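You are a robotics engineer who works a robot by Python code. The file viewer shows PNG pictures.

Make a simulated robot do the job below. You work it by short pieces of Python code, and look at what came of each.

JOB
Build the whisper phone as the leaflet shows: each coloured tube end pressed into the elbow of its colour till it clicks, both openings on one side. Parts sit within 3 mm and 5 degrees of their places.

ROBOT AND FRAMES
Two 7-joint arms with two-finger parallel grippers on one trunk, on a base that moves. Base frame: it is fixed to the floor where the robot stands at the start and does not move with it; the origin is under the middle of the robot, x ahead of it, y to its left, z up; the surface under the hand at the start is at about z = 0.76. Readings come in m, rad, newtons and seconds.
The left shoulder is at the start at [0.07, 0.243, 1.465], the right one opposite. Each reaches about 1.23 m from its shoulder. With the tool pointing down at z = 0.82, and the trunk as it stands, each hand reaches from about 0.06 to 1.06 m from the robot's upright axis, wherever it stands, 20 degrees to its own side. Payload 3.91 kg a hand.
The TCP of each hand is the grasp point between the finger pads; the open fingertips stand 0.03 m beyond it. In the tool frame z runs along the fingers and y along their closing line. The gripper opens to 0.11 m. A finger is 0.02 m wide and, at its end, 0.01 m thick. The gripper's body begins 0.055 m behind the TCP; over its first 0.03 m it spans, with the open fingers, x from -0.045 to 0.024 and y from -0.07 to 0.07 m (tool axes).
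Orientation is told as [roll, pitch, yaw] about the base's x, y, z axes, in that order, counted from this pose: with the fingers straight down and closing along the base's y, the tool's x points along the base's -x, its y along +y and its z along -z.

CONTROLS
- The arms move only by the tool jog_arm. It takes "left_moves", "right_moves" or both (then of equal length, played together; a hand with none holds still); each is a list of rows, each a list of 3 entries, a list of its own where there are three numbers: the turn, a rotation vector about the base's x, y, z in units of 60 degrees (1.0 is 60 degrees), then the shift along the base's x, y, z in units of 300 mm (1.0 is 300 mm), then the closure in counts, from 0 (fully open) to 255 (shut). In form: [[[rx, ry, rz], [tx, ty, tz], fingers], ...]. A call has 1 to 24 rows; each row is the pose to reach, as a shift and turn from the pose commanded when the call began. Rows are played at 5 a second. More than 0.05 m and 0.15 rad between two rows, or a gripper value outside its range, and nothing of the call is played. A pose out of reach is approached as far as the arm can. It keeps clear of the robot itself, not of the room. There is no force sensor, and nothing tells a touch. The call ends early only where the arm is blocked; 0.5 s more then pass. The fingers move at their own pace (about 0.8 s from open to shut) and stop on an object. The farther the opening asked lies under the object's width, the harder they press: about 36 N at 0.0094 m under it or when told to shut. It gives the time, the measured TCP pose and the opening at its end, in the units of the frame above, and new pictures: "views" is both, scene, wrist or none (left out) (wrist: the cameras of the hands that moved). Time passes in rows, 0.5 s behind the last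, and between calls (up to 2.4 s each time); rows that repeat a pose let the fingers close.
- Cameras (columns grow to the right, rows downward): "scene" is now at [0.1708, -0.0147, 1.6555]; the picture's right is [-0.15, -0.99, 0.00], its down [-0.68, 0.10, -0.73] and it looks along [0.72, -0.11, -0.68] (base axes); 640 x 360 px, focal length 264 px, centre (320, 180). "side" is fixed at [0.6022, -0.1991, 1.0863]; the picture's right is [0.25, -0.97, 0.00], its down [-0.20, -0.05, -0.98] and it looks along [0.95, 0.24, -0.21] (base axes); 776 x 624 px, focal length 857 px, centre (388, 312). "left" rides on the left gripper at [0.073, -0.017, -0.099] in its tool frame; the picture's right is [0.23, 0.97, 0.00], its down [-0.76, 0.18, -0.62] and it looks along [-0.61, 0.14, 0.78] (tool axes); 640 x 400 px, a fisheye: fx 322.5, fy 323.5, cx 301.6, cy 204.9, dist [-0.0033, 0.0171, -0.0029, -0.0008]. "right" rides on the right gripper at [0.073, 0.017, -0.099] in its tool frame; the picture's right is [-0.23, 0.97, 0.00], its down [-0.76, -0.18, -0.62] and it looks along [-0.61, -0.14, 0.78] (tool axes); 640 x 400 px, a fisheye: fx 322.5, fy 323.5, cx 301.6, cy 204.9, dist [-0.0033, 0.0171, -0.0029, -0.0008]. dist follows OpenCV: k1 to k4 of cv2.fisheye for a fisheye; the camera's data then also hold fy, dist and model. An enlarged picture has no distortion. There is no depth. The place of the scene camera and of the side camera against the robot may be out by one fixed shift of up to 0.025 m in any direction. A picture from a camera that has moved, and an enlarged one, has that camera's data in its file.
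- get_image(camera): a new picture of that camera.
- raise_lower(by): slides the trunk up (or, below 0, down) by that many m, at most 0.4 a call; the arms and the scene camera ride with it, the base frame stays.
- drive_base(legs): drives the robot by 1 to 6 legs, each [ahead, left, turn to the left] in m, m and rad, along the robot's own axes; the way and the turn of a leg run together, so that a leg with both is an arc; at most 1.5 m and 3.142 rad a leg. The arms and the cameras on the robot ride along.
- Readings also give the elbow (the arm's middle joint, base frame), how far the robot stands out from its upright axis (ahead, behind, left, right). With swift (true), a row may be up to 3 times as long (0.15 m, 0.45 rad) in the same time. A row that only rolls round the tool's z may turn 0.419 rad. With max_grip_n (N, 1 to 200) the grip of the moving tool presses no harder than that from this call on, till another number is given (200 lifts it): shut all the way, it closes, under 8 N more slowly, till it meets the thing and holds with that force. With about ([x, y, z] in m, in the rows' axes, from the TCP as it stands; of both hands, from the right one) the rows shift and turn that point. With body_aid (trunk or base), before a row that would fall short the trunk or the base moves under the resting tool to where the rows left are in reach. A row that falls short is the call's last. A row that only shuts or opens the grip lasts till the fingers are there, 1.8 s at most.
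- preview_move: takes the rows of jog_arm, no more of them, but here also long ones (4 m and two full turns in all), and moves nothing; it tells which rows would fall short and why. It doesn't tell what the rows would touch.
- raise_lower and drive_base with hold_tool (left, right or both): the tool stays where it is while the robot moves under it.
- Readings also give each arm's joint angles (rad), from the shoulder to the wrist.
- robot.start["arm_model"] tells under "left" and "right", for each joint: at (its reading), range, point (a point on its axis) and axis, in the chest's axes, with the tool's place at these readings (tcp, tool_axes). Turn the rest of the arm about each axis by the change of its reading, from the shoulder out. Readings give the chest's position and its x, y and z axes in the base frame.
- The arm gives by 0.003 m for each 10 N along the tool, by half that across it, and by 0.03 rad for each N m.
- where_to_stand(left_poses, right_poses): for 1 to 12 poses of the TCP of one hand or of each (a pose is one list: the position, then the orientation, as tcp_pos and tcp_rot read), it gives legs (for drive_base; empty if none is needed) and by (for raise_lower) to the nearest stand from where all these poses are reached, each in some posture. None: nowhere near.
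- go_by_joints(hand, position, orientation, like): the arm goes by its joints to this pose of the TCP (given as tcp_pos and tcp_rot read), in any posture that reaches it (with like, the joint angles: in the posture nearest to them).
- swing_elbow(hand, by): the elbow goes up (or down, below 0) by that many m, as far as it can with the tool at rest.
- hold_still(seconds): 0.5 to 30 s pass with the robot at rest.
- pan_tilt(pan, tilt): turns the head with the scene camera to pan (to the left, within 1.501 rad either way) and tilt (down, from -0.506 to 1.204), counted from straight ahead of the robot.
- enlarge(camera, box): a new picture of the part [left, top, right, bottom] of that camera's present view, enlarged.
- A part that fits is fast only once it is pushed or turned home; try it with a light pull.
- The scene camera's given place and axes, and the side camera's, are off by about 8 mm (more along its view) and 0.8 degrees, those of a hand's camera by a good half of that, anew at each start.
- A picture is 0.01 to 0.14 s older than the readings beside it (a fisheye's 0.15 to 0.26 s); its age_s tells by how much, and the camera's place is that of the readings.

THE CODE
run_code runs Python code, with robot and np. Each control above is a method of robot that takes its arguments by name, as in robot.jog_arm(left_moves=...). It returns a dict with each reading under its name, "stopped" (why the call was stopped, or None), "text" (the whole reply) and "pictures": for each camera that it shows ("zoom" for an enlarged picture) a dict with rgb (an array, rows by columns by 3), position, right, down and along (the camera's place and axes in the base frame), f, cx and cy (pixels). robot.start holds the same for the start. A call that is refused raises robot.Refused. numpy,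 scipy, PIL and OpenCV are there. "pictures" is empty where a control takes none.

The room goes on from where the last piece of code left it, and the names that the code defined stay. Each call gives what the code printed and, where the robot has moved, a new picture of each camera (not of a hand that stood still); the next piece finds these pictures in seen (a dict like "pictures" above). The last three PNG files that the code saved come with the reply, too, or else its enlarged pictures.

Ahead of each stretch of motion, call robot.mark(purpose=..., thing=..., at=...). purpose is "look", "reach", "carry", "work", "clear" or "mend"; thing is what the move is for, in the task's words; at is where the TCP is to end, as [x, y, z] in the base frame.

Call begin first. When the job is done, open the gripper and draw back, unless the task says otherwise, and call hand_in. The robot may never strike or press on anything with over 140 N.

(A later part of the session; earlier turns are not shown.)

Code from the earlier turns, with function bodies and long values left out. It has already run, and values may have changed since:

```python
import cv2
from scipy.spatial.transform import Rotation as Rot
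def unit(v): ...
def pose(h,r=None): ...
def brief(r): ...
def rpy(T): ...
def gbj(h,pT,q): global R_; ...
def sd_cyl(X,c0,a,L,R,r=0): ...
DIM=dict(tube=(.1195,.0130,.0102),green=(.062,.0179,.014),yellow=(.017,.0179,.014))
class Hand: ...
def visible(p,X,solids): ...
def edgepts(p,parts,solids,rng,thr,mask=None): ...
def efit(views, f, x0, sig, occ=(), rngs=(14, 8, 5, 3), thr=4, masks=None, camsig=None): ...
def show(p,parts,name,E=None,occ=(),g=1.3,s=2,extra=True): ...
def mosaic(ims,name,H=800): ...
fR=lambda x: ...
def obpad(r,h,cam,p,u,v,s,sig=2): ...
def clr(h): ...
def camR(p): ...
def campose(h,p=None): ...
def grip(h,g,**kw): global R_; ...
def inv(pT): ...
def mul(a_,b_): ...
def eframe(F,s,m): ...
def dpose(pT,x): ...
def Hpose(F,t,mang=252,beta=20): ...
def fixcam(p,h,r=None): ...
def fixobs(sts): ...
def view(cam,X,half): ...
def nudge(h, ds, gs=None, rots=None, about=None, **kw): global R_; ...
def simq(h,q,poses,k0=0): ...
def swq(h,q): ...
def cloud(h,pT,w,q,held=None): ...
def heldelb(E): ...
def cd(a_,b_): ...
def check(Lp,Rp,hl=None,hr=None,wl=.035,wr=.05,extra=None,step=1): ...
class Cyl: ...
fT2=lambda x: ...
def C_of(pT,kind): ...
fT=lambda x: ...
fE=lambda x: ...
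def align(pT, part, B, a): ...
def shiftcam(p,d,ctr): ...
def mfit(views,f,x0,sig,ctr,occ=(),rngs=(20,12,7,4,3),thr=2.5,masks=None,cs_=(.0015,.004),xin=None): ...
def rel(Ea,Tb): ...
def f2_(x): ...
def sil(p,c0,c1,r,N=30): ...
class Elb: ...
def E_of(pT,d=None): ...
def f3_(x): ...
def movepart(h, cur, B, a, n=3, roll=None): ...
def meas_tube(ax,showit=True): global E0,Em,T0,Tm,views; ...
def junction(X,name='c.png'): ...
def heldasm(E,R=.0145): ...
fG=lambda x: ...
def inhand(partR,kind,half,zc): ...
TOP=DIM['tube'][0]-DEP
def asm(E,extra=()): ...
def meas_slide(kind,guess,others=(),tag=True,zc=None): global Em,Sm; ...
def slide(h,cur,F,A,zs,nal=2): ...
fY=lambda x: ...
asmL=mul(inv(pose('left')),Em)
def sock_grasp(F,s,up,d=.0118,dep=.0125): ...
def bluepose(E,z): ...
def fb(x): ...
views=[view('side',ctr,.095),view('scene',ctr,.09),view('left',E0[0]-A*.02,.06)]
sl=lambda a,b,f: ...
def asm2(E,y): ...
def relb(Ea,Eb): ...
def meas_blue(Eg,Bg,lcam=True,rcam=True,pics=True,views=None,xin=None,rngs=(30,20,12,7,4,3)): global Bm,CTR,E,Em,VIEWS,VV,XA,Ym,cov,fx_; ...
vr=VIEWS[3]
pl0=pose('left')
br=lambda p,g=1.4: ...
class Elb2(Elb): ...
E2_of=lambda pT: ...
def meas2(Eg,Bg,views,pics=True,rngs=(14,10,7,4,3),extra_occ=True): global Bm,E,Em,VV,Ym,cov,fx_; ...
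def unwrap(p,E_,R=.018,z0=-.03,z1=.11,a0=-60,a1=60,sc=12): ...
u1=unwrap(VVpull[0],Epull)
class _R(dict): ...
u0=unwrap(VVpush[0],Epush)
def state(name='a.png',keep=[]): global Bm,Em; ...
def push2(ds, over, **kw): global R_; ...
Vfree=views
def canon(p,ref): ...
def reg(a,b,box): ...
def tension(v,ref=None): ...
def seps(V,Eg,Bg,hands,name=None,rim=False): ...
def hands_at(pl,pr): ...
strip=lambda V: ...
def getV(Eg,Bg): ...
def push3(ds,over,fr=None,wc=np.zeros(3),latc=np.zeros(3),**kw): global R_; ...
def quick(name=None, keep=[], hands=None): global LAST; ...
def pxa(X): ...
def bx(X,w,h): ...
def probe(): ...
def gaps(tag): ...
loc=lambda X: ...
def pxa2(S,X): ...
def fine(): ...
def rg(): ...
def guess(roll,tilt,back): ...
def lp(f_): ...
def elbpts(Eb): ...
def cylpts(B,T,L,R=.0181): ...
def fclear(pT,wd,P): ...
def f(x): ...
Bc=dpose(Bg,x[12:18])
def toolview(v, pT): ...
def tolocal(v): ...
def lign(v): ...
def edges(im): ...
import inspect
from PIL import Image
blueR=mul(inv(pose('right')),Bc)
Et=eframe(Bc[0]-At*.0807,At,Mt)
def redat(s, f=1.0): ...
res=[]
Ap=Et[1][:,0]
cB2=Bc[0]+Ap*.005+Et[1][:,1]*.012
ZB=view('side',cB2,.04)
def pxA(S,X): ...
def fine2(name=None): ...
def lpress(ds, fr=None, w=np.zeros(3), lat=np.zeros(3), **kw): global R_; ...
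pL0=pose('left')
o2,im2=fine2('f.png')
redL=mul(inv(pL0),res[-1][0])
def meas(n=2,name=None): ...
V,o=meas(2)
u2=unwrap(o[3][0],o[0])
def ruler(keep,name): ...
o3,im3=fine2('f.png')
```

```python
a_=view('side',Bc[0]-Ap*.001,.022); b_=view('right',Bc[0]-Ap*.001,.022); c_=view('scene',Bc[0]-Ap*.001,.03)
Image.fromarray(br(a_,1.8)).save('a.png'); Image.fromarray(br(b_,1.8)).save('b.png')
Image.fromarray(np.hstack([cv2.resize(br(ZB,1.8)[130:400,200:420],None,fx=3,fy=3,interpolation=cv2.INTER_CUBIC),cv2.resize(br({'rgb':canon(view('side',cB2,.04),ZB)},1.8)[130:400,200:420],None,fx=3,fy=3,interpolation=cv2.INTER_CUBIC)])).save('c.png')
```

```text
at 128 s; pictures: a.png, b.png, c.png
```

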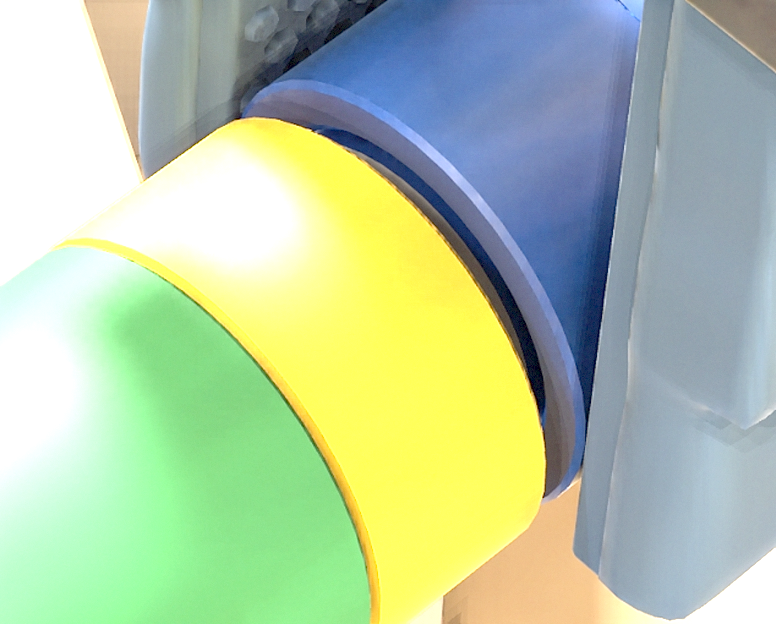

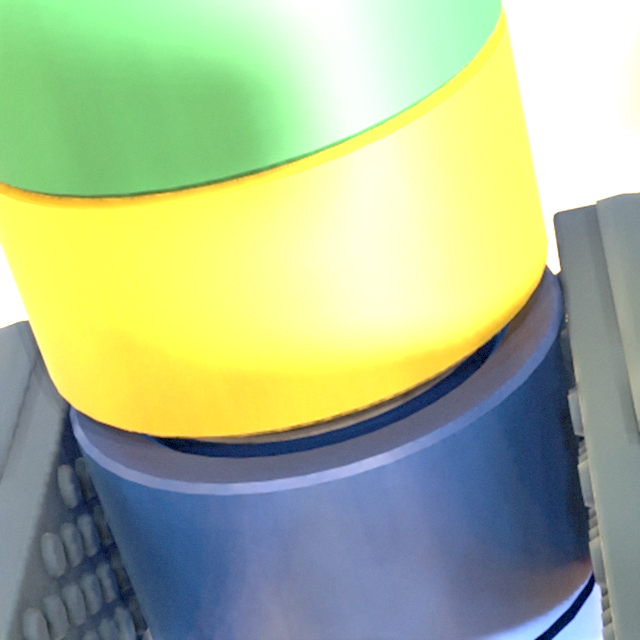

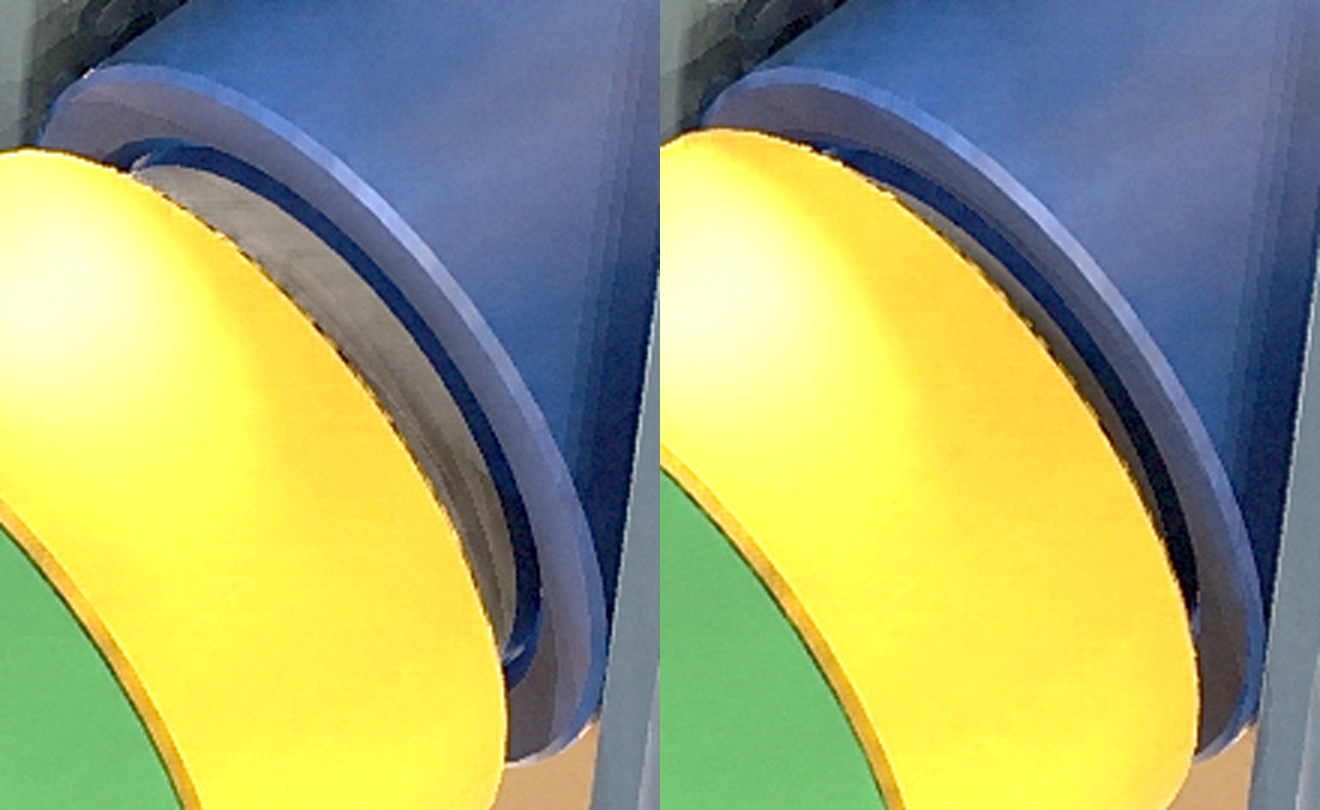

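```python
print('blue in right tool',blueR[0]*1e3); print(blueR[1].round(3))
print('red in left tool',redL[0]*1e3); print(redL[1].round(3))
print([ (k,v) for k,v in vars(Cyl(np.zeros(3),np.array([1.,0,0]),'yellow')).items()])
print([ (k,v) for k,v in vars(Cyl(np.zeros(3),np.array([1.,0,0]),'green')).items()])
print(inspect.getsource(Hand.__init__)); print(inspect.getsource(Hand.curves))
Image.fromarray(show(o[3][3],[Hand('right')],None,s=2,g=1.5)).save('a.png')
Image.fromarray(show(o[3][1],[Hand('right')],None,s=2,g=1.5)).save('b.png')
```

```text
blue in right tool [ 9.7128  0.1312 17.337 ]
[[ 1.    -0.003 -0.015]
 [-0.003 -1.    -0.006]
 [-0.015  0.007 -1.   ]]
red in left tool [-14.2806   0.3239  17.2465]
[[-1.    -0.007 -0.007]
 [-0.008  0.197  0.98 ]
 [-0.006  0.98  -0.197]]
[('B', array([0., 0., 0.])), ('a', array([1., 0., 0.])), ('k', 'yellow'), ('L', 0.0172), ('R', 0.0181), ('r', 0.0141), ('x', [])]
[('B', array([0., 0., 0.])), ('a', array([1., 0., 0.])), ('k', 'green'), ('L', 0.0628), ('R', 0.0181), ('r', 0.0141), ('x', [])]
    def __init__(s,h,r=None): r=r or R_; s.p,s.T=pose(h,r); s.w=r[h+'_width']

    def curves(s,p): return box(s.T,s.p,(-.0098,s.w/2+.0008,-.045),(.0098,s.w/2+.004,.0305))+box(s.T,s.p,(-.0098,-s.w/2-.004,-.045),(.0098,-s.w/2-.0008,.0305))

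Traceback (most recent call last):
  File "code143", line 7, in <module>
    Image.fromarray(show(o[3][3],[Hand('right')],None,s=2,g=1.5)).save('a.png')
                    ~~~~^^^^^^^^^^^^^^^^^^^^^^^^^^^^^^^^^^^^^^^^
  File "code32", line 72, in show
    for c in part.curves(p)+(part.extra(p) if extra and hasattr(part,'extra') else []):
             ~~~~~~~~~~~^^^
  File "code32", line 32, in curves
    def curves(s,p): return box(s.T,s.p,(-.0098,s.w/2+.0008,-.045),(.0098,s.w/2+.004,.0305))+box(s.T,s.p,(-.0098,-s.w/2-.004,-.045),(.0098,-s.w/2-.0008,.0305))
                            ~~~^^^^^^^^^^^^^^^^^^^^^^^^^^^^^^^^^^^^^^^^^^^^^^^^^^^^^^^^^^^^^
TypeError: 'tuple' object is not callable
at 128 s; pictures: none, as the robot has not moved
```

```python
import linecache
src=''.join(linecache.getlines('code32'))
i=src.find('def box'); print(i); 
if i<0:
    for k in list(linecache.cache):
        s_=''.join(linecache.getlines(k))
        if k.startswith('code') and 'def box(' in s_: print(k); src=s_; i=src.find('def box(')
j=i+1
import re
m=re.search(r'\n(?=\S)',src[i:]); code=src[i:i+m.start()]; print(code); exec(code)
Image.fromarray(show(o[3][3],[Hand('right')],None,s=2,g=1.5)).save('a.png')
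Image.fromarray(show(o[3][1],[Hand('right')],None,s=2,g=1.5)).save('b.png')
```

```text
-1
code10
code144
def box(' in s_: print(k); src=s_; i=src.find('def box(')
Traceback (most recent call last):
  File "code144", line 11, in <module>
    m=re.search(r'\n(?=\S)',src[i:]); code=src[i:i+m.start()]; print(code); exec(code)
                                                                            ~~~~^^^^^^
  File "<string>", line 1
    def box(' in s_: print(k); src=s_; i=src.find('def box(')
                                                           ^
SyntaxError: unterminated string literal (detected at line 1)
at 128 s; pictures: none, as the robot has not moved
```

```python
src=''.join(linecache.getlines('code10')); i=src.find('def box'+'(')
m=re.search(r'\n(?=\S)',src[i:]); code=src[i:i+m.start()]; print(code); exec(code)
Image.fromarray(show(o[3][3],[Hand('right')],None,s=2,g=1.5)).save('a.png')
Image.fromarray(show(o[3][1],[Hand('right')],None,s=2,g=1.5)).save('b.png')
```

```text
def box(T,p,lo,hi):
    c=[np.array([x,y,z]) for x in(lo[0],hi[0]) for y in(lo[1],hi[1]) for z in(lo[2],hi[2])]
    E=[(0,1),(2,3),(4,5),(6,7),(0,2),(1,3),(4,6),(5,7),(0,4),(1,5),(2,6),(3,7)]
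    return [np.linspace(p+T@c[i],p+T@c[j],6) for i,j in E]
at 128 s; pictures: a.png, b.png
```

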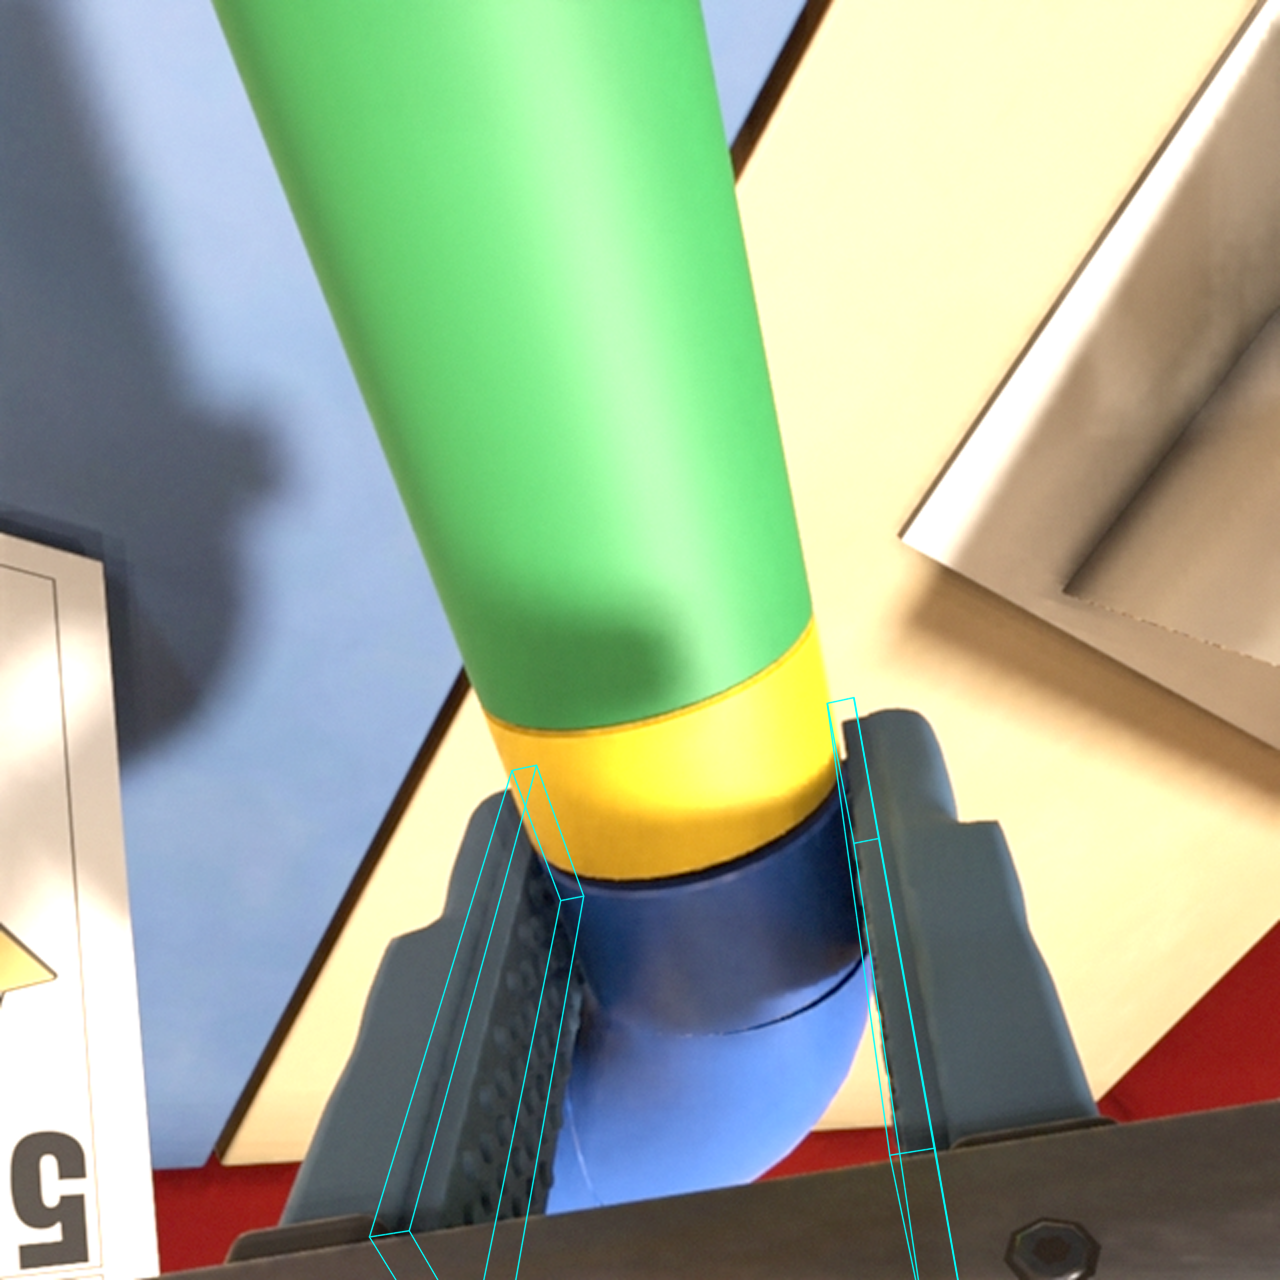

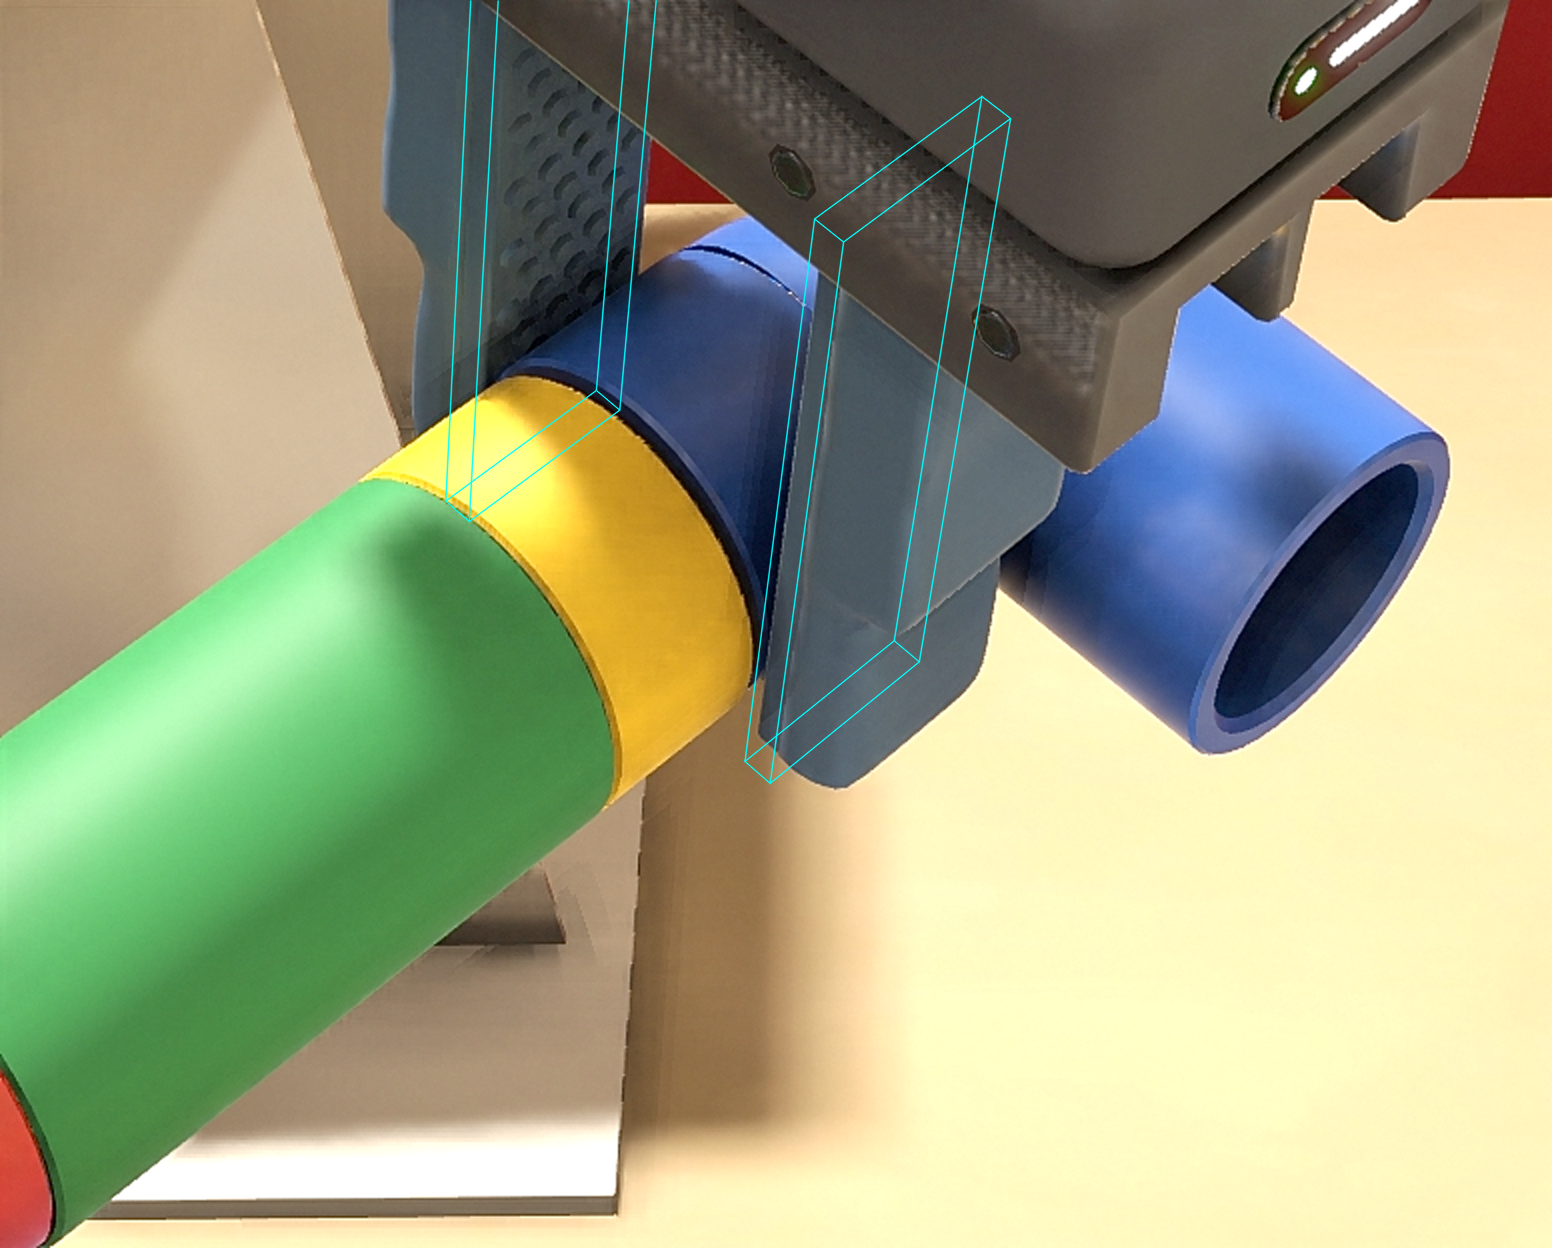

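```python
items=[]
for k,v_ in list(globals().items()):
    if isinstance(v_,dict) and 'rgb' in v_: items.append((k,v_['rgb']))
    elif isinstance(v_,(list,tuple)) and len(v_) and all(isinstance(z_,dict) and 'rgb' in z_ for z_ in v_):
        for i_,z_ in enumerate(v_): items.append((f'{k}{[i_]}',z_['rgb']))
seenid=set(); its=[]
for k,im_ in items:
    if id(im_) in seenid: continue
    seenid.add(id(im_)); its.append((k,im_))
print(len(its))
def sheet(its,name,cols=9,w=210,h=170):
    rows=(len(its)+cols-1)//cols; S_=np.zeros((rows*h,cols*w,3),np.uint8)
    for i_,(k,im_) in enumerate(its):
        s_=min(w/im_.shape[1],h/im_.shape[0]); t_=cv2.resize(np.clip(255*(im_/255.)**.75*1.15,0,255).astype(np.uint8),None,fx=s_,fy=s_,interpolation=cv2.INTER_AREA)[:h,:w]
        y_,x_=(i_//cols)*h,(i_%cols)*w; S_[y_:y_+t_.shape[0],x_:x_+t_.shape[1]]=t_
        cv2.putText(S_,k,(x_+3,y_+14),0,.5,(0,0,0),3); cv2.putText(S_,k,(x_+3,y_+14),0,.5,(255,255,255),1)
    Image.fromarray(S_).save(name)
sheet(its[:72],'s1.png'); sheet(its[72:],'s2.png')
import os; print(sorted(os.listdir('.'))[:200])
```

```text
114
['.link', '.mark', '.new', '.shown', 'a.png', 'b.png', 'c.png', 'f.png', 'fit.png', 'm.png', 'now.json', 'now_left.png', 'now_right.png', 'now_side.png', 'pics', 'printed.txt', 's1.png', 's2.png', 'u.png', 'zb.png', 'zr.png']
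at 128 s; pictures: s1.png, s2.png
```

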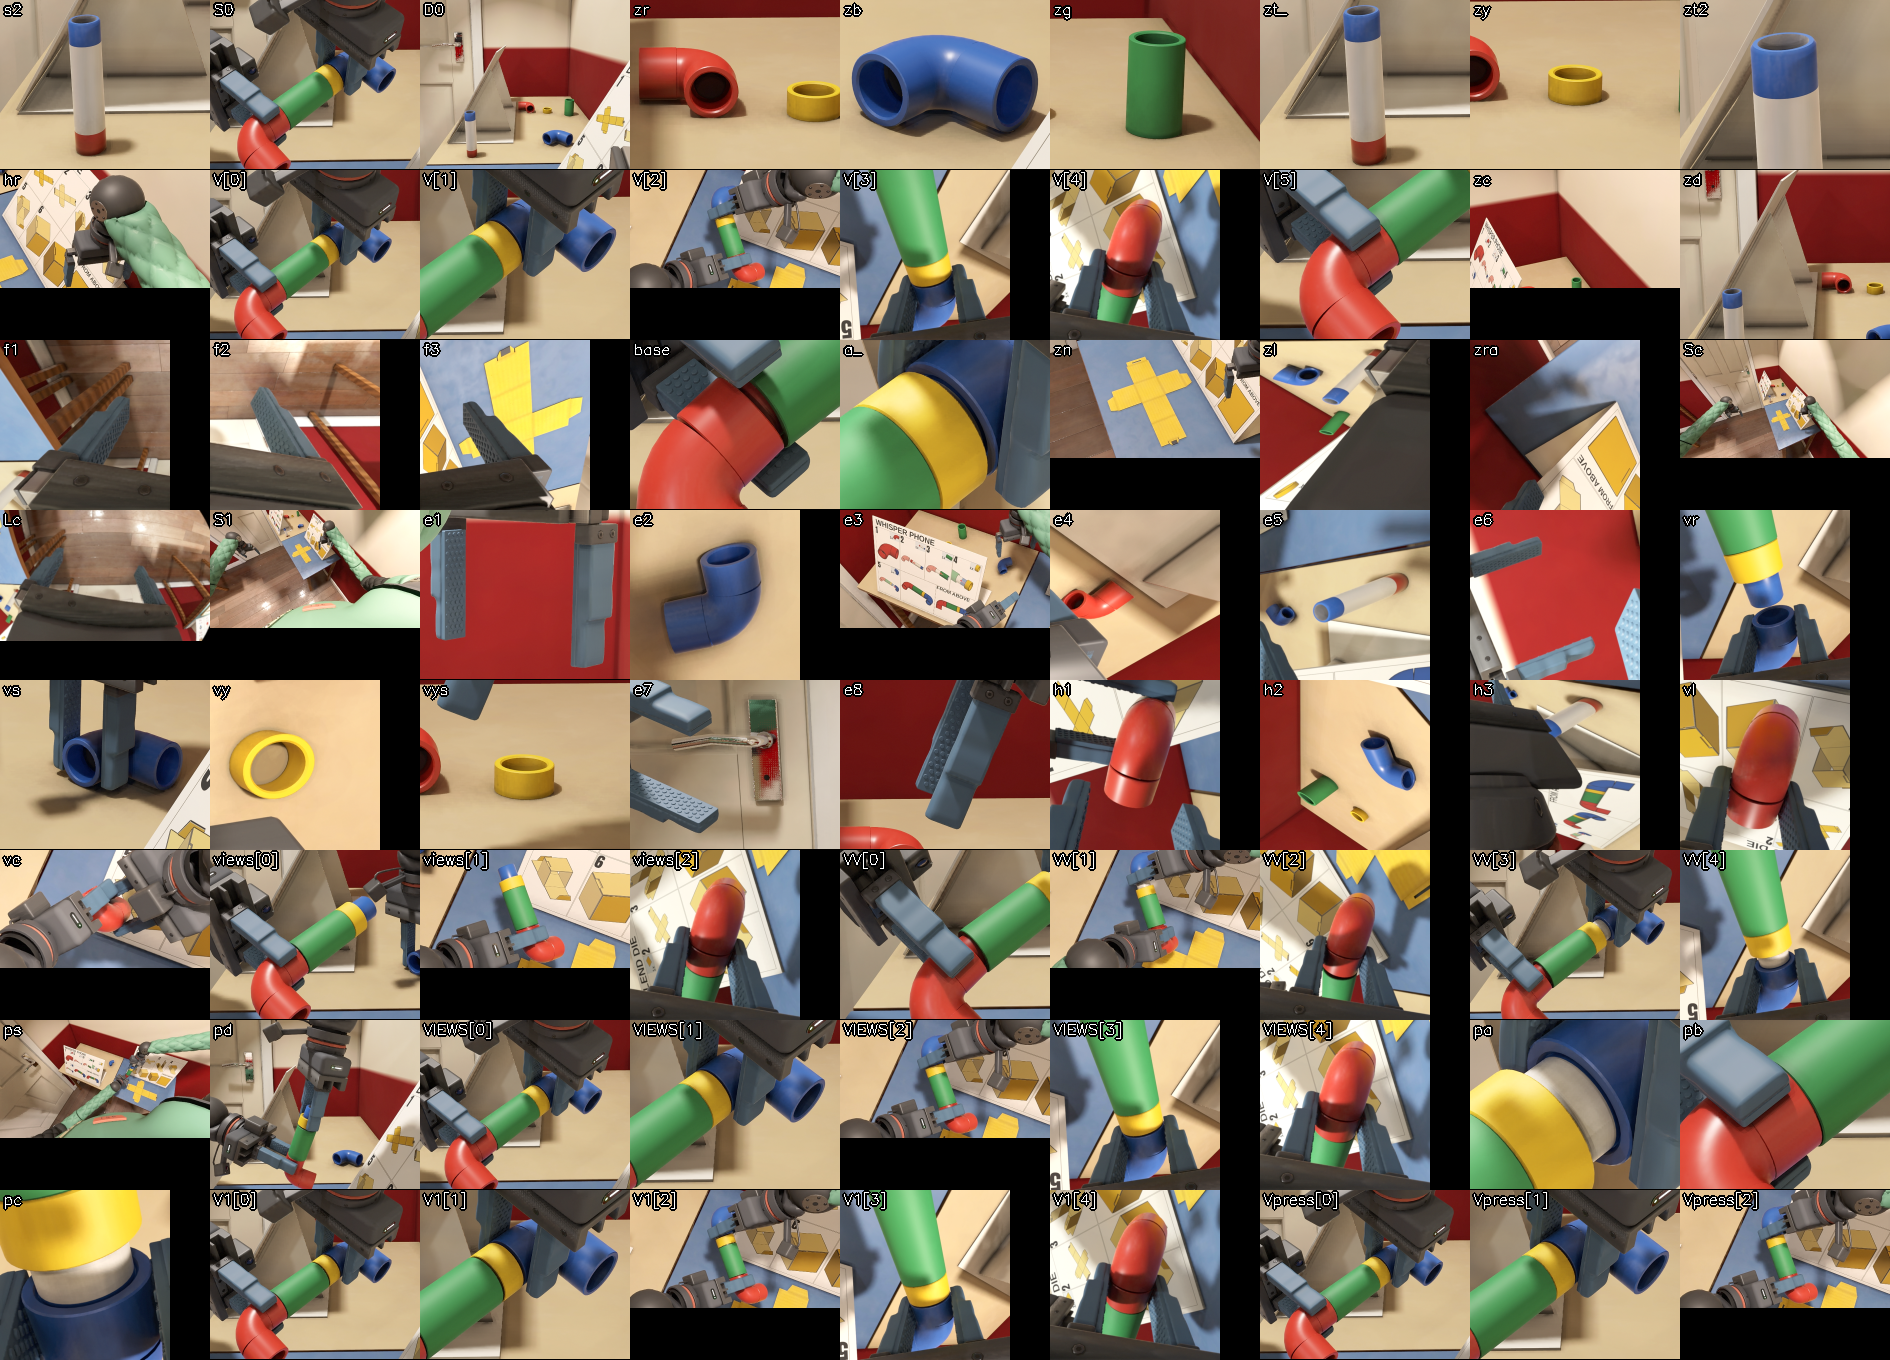

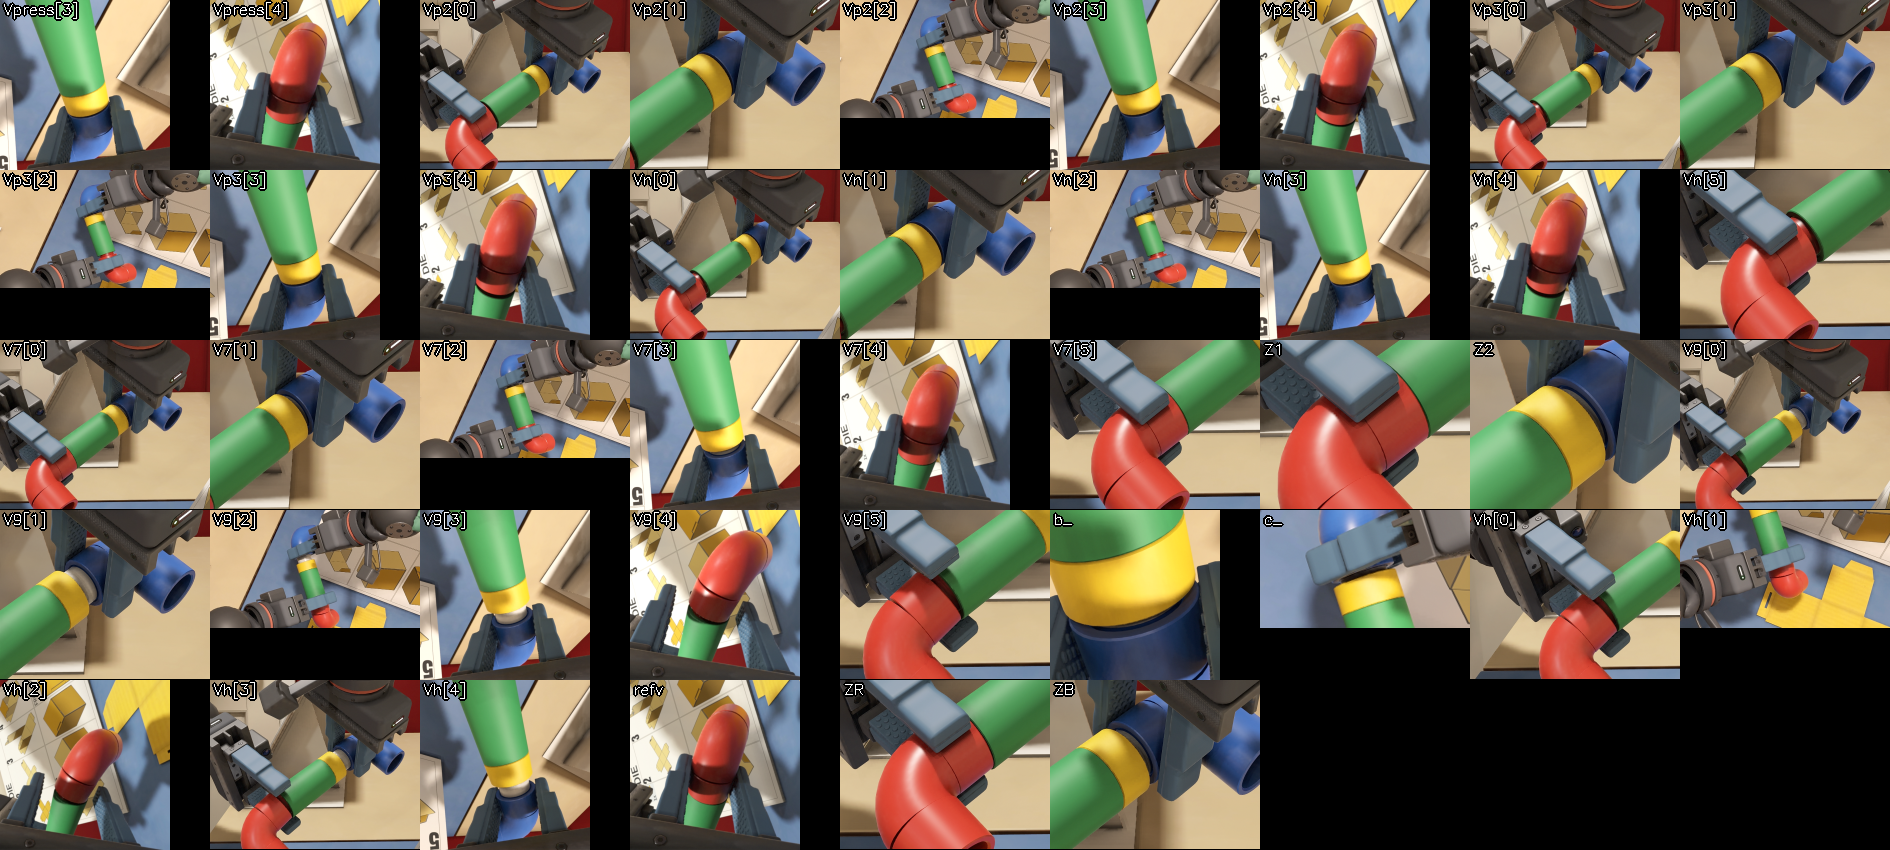

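```python
print(views[0]['rgb'].shape,views[1]['rgb'].shape,vr['rgb'].shape)
Image.fromarray(cv2.resize(br(views[0],1.2),None,fx=2,fy=2,interpolation=cv2.INTER_CUBIC)).save('a.png')
Image.fromarray(cv2.resize(br(views[1],1.2),None,fx=2.5,fy=2.5,interpolation=cv2.INTER_CUBIC)).save('b.png')
Image.fromarray(cv2.resize(br(vr,1.2),None,fx=2,fy=2,interpolation=cv2.INTER_CUBIC)).save('c.png')
print(TOP)
```

```text
(624, 776, 3) (360, 640, 3) (640, 640, 3)
0.10106
at 128 s; pictures: a.png, b.png, c.png
```

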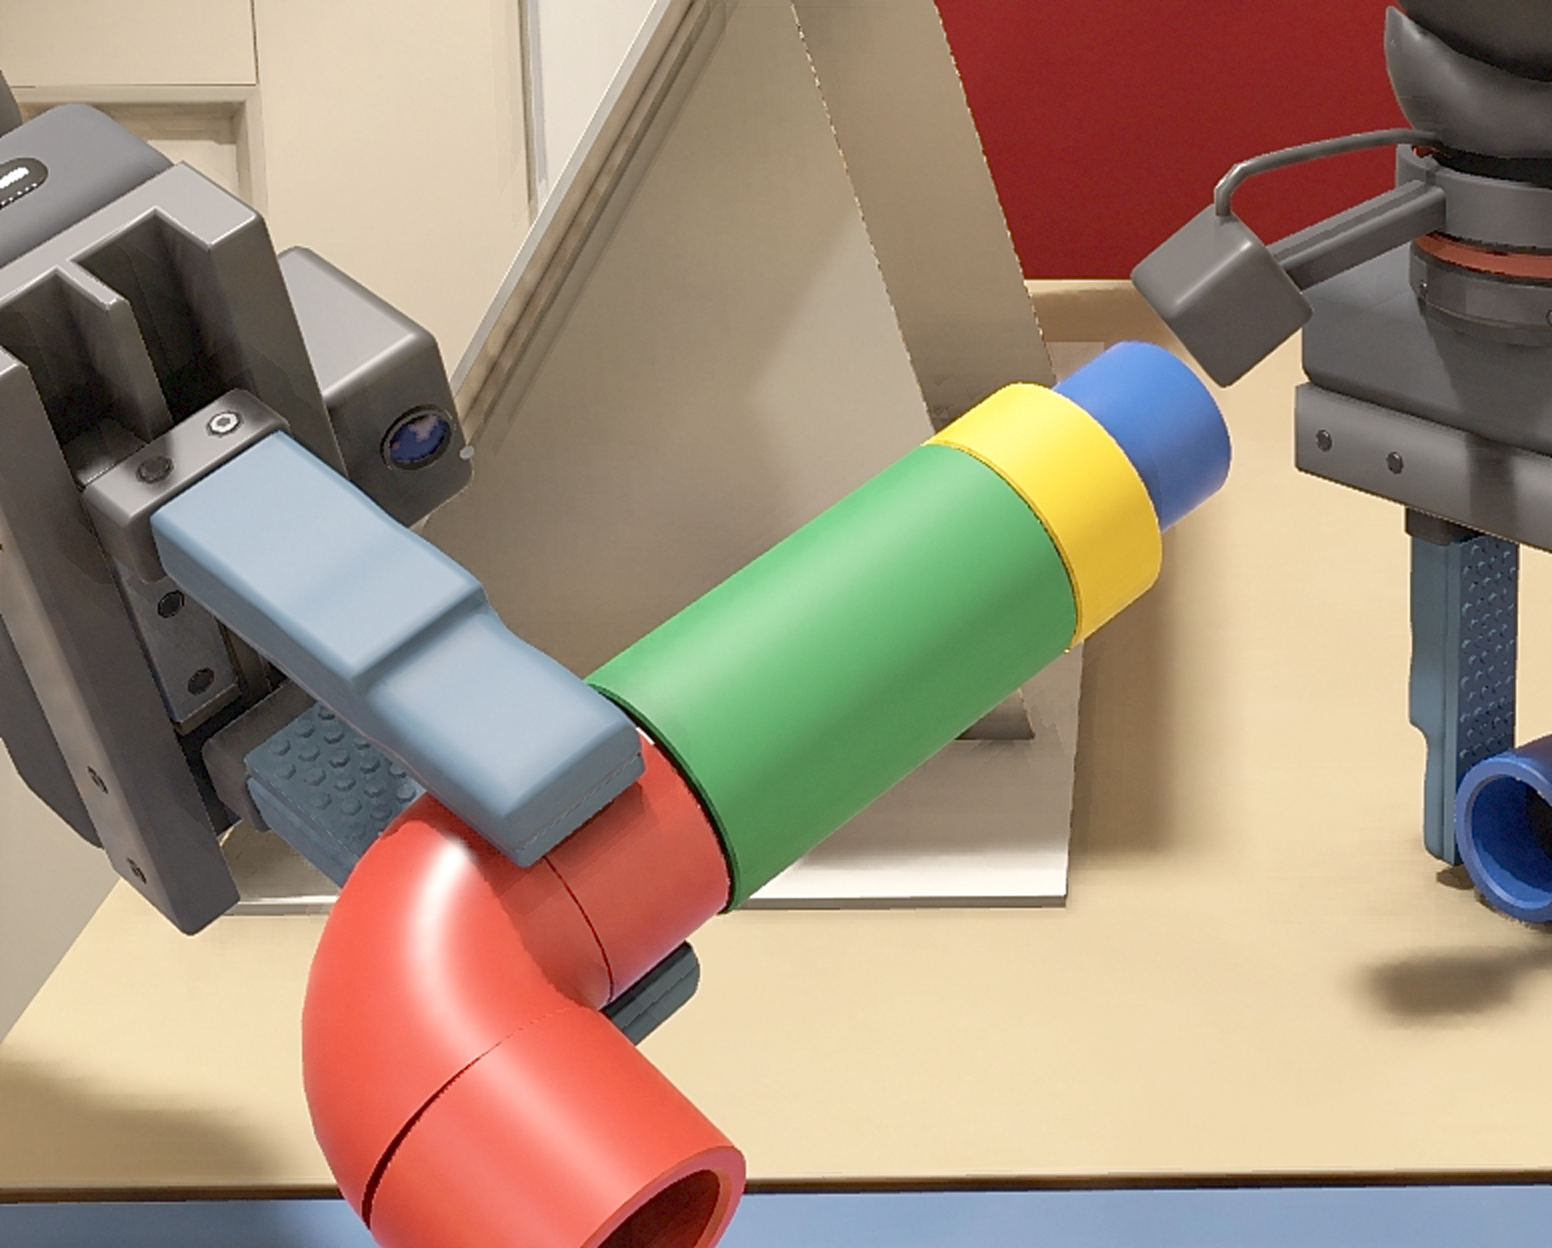

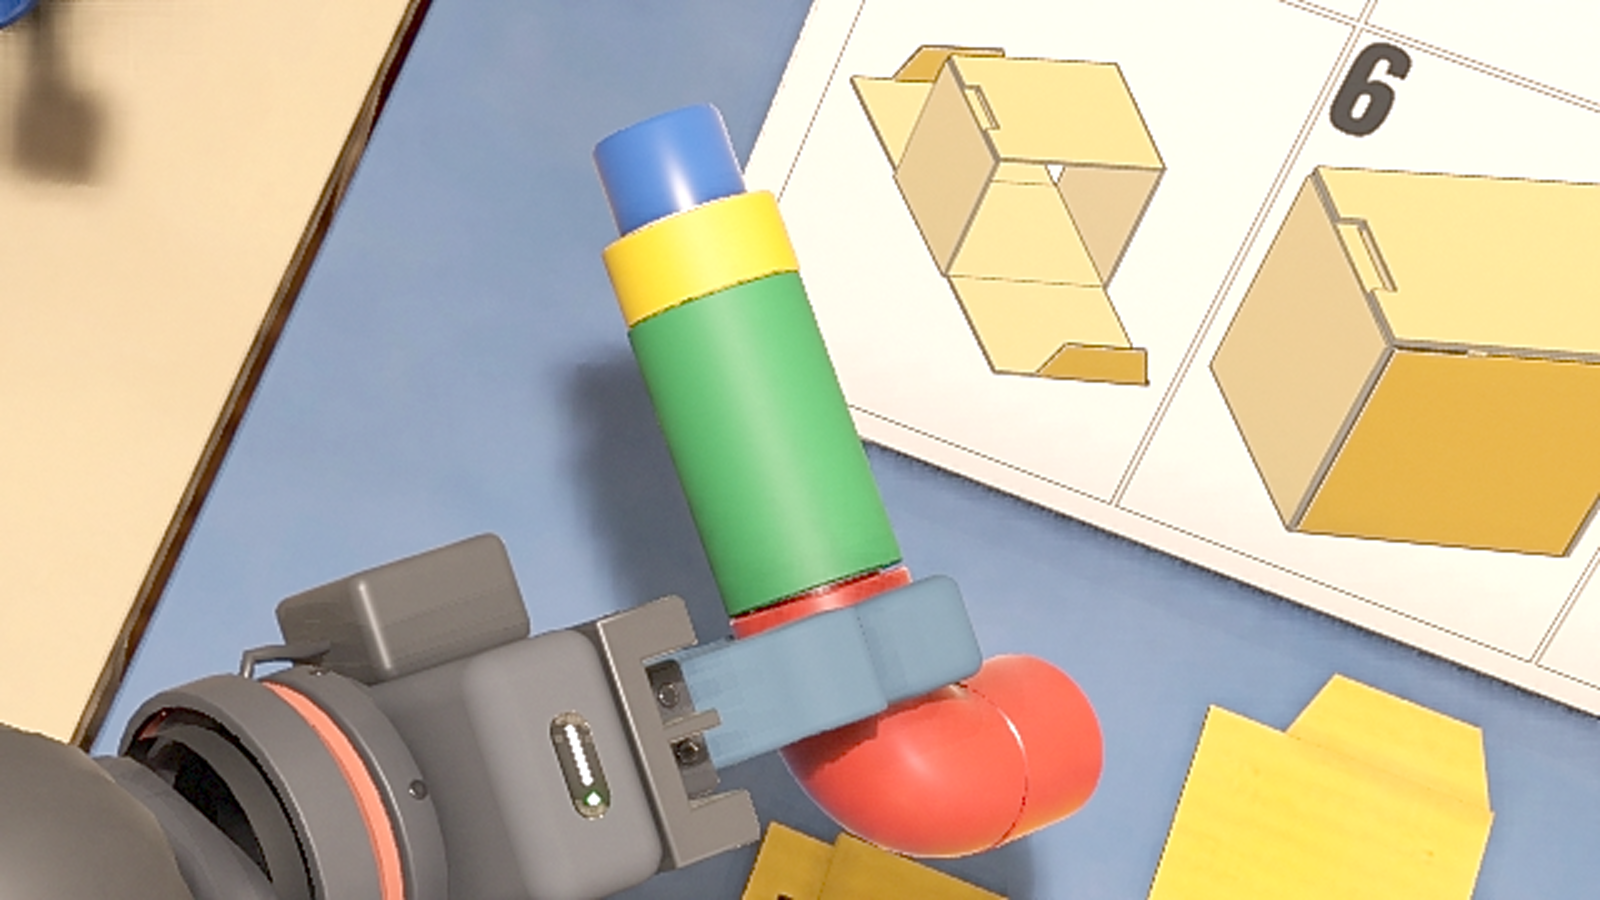

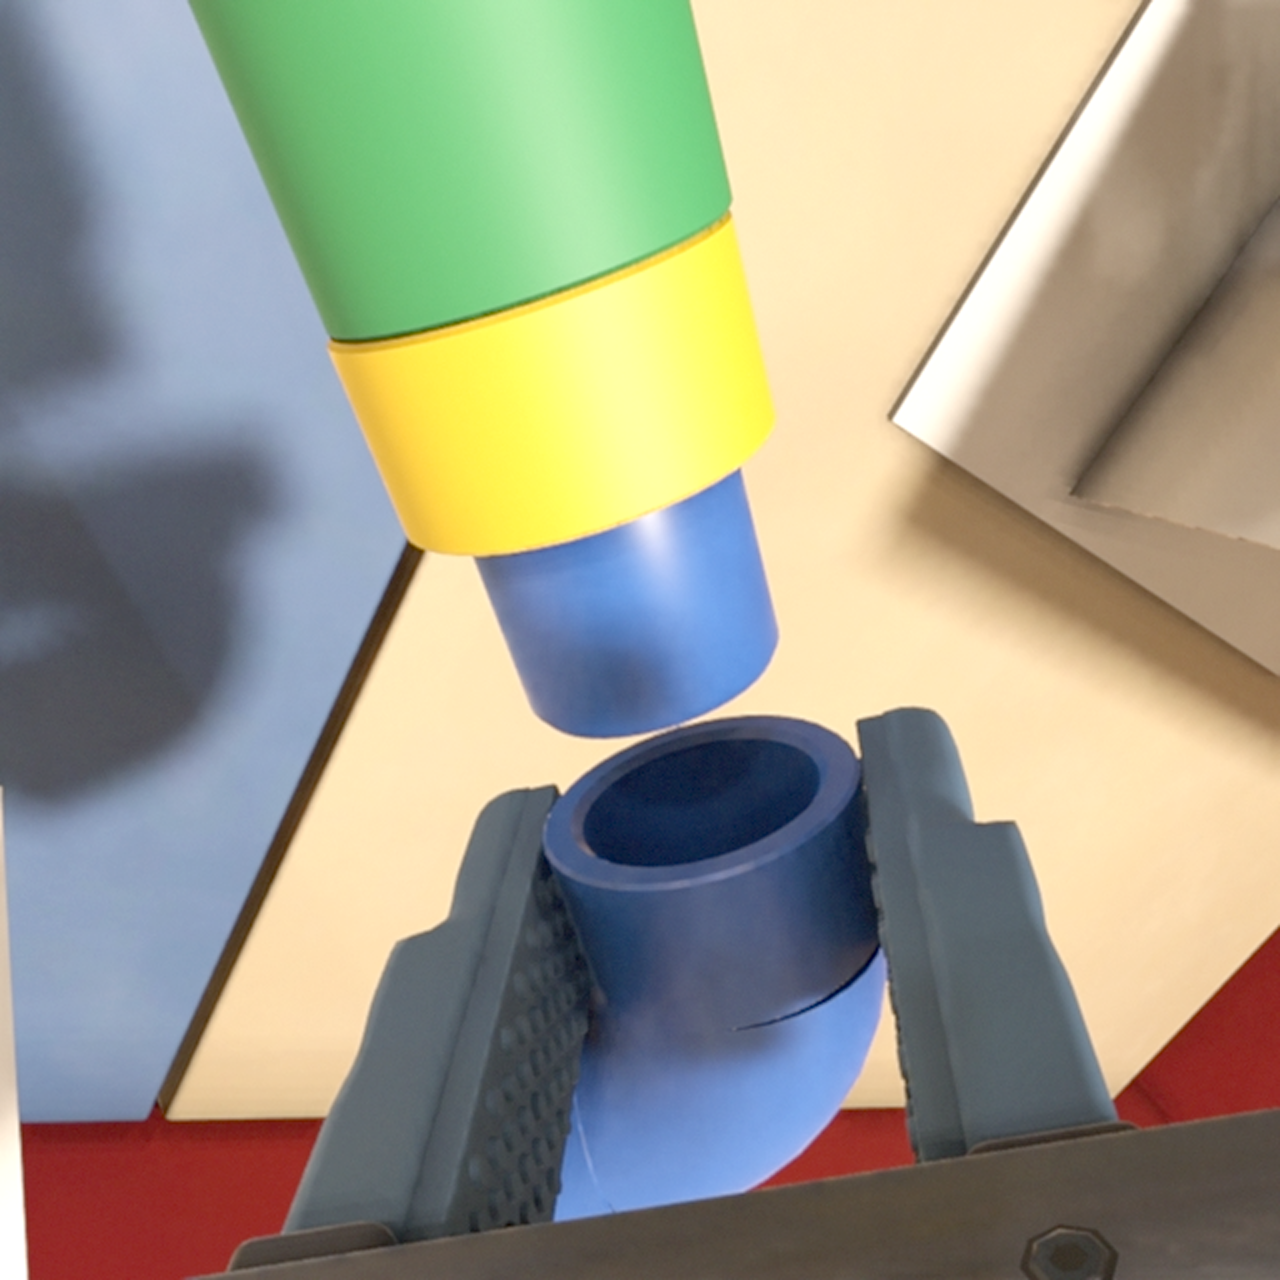

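```python
print(DIM)
Eo=mul(pl0,asmL); Ao=Eo[1][:,0]
hlo=Hand('left'); hlo.p,hlo.T=pl0
def fo(x):
    E1=dpose(Eo,x[:6]); G1=dpose((Eo[0]+Ao*.0005,Eo[1]),x[6:12]); Y1=dpose((Eo[0]+Ao*.0635,Eo[1]),x[12:18]); T1=dpose((Eo[0]-Ao*.0195,Eo[1]),x[18:24])
    return [E2_of(E1),Cyl(G1[0],G1[1][:,0],'green'),Cyl(Y1[0],Y1[1][:,0],'yellow'),Cyl(T1[0],T1[1][:,0],'tube')]
x0=np.tile([.0023,-.0005,-.0006,.012,.012,-.003],4); 
xo,VVo,Eo_,covo,XAo=mfit(Vfree,fo,x0,([.003]*3+[.03]*3)*4,Eo[0]+Ao*.03,[hlo],cs_=(.002,.003),rngs=(20,12,7,4,3,3))
E1=dpose(Eo,xo[:6]); P_=fo(xo)
for q_ in P_[1:]:
    print(q_.k,'base',(E1[1].T@(q_.B-E1[0])*1e3).round(2),'top',(E1[1].T@(q_.B+q_.a*q_.L-E1[0])*1e3).round(2),'tilt',np.degrees(E1[1].T@q_.a)[1:].round(2))
print('down in red frame',E1[1].T@[0,0,-1],'sd',np.degrees(np.sqrt(np.diag(covo))[3:6]))
show(VVo[0],P_,'a.png',Eo_[0],[hlo],s=2)
ruler([unwrap(VVo[0],E1,a0=-80,a1=80),unwrap(VVo[1],E1,a0=-80,a1=80),unwrap(o[3][0],o[0],a0=-80,a1=80),unwrap(o[3][2],o[0],a0=-80,a1=80)],'u.png')
```

```text
{'tube': (0.1205, 0.01335, 0.0104, 0.02, 0.001), 'green': (0.0628, 0.0181, 0.0141), 'yellow': (0.0172, 0.0181, 0.0141)}
n [442, 586, 163] med px [0.25, 0.34, 0.19]
cams [[-2.1, 0.2, -0.0, 0.8, -0.6, -0.2], [0.0, -2.3, -0.8, -0.8, 0.0, 1.0], [2.0, 1.3, 0.3, -0.3, 0.1, -0.5]]
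green base [0.24 0.77 0.27] top [63.    2.1   2.12] tilt [1.22 1.69]
yellow base [62.59  2.27  1.86] top [79.78  2.73  2.21] tilt [1.52 1.17]
tube base [-20.09   0.51   0.25] top [100.37   2.66   2.15] tilt [1.02 0.9 ]
down in red frame [-0.3485  0.4296  0.8331] sd [0.4236 0.3964 0.4024]
at 128 s; pictures: a.png, u.png
```

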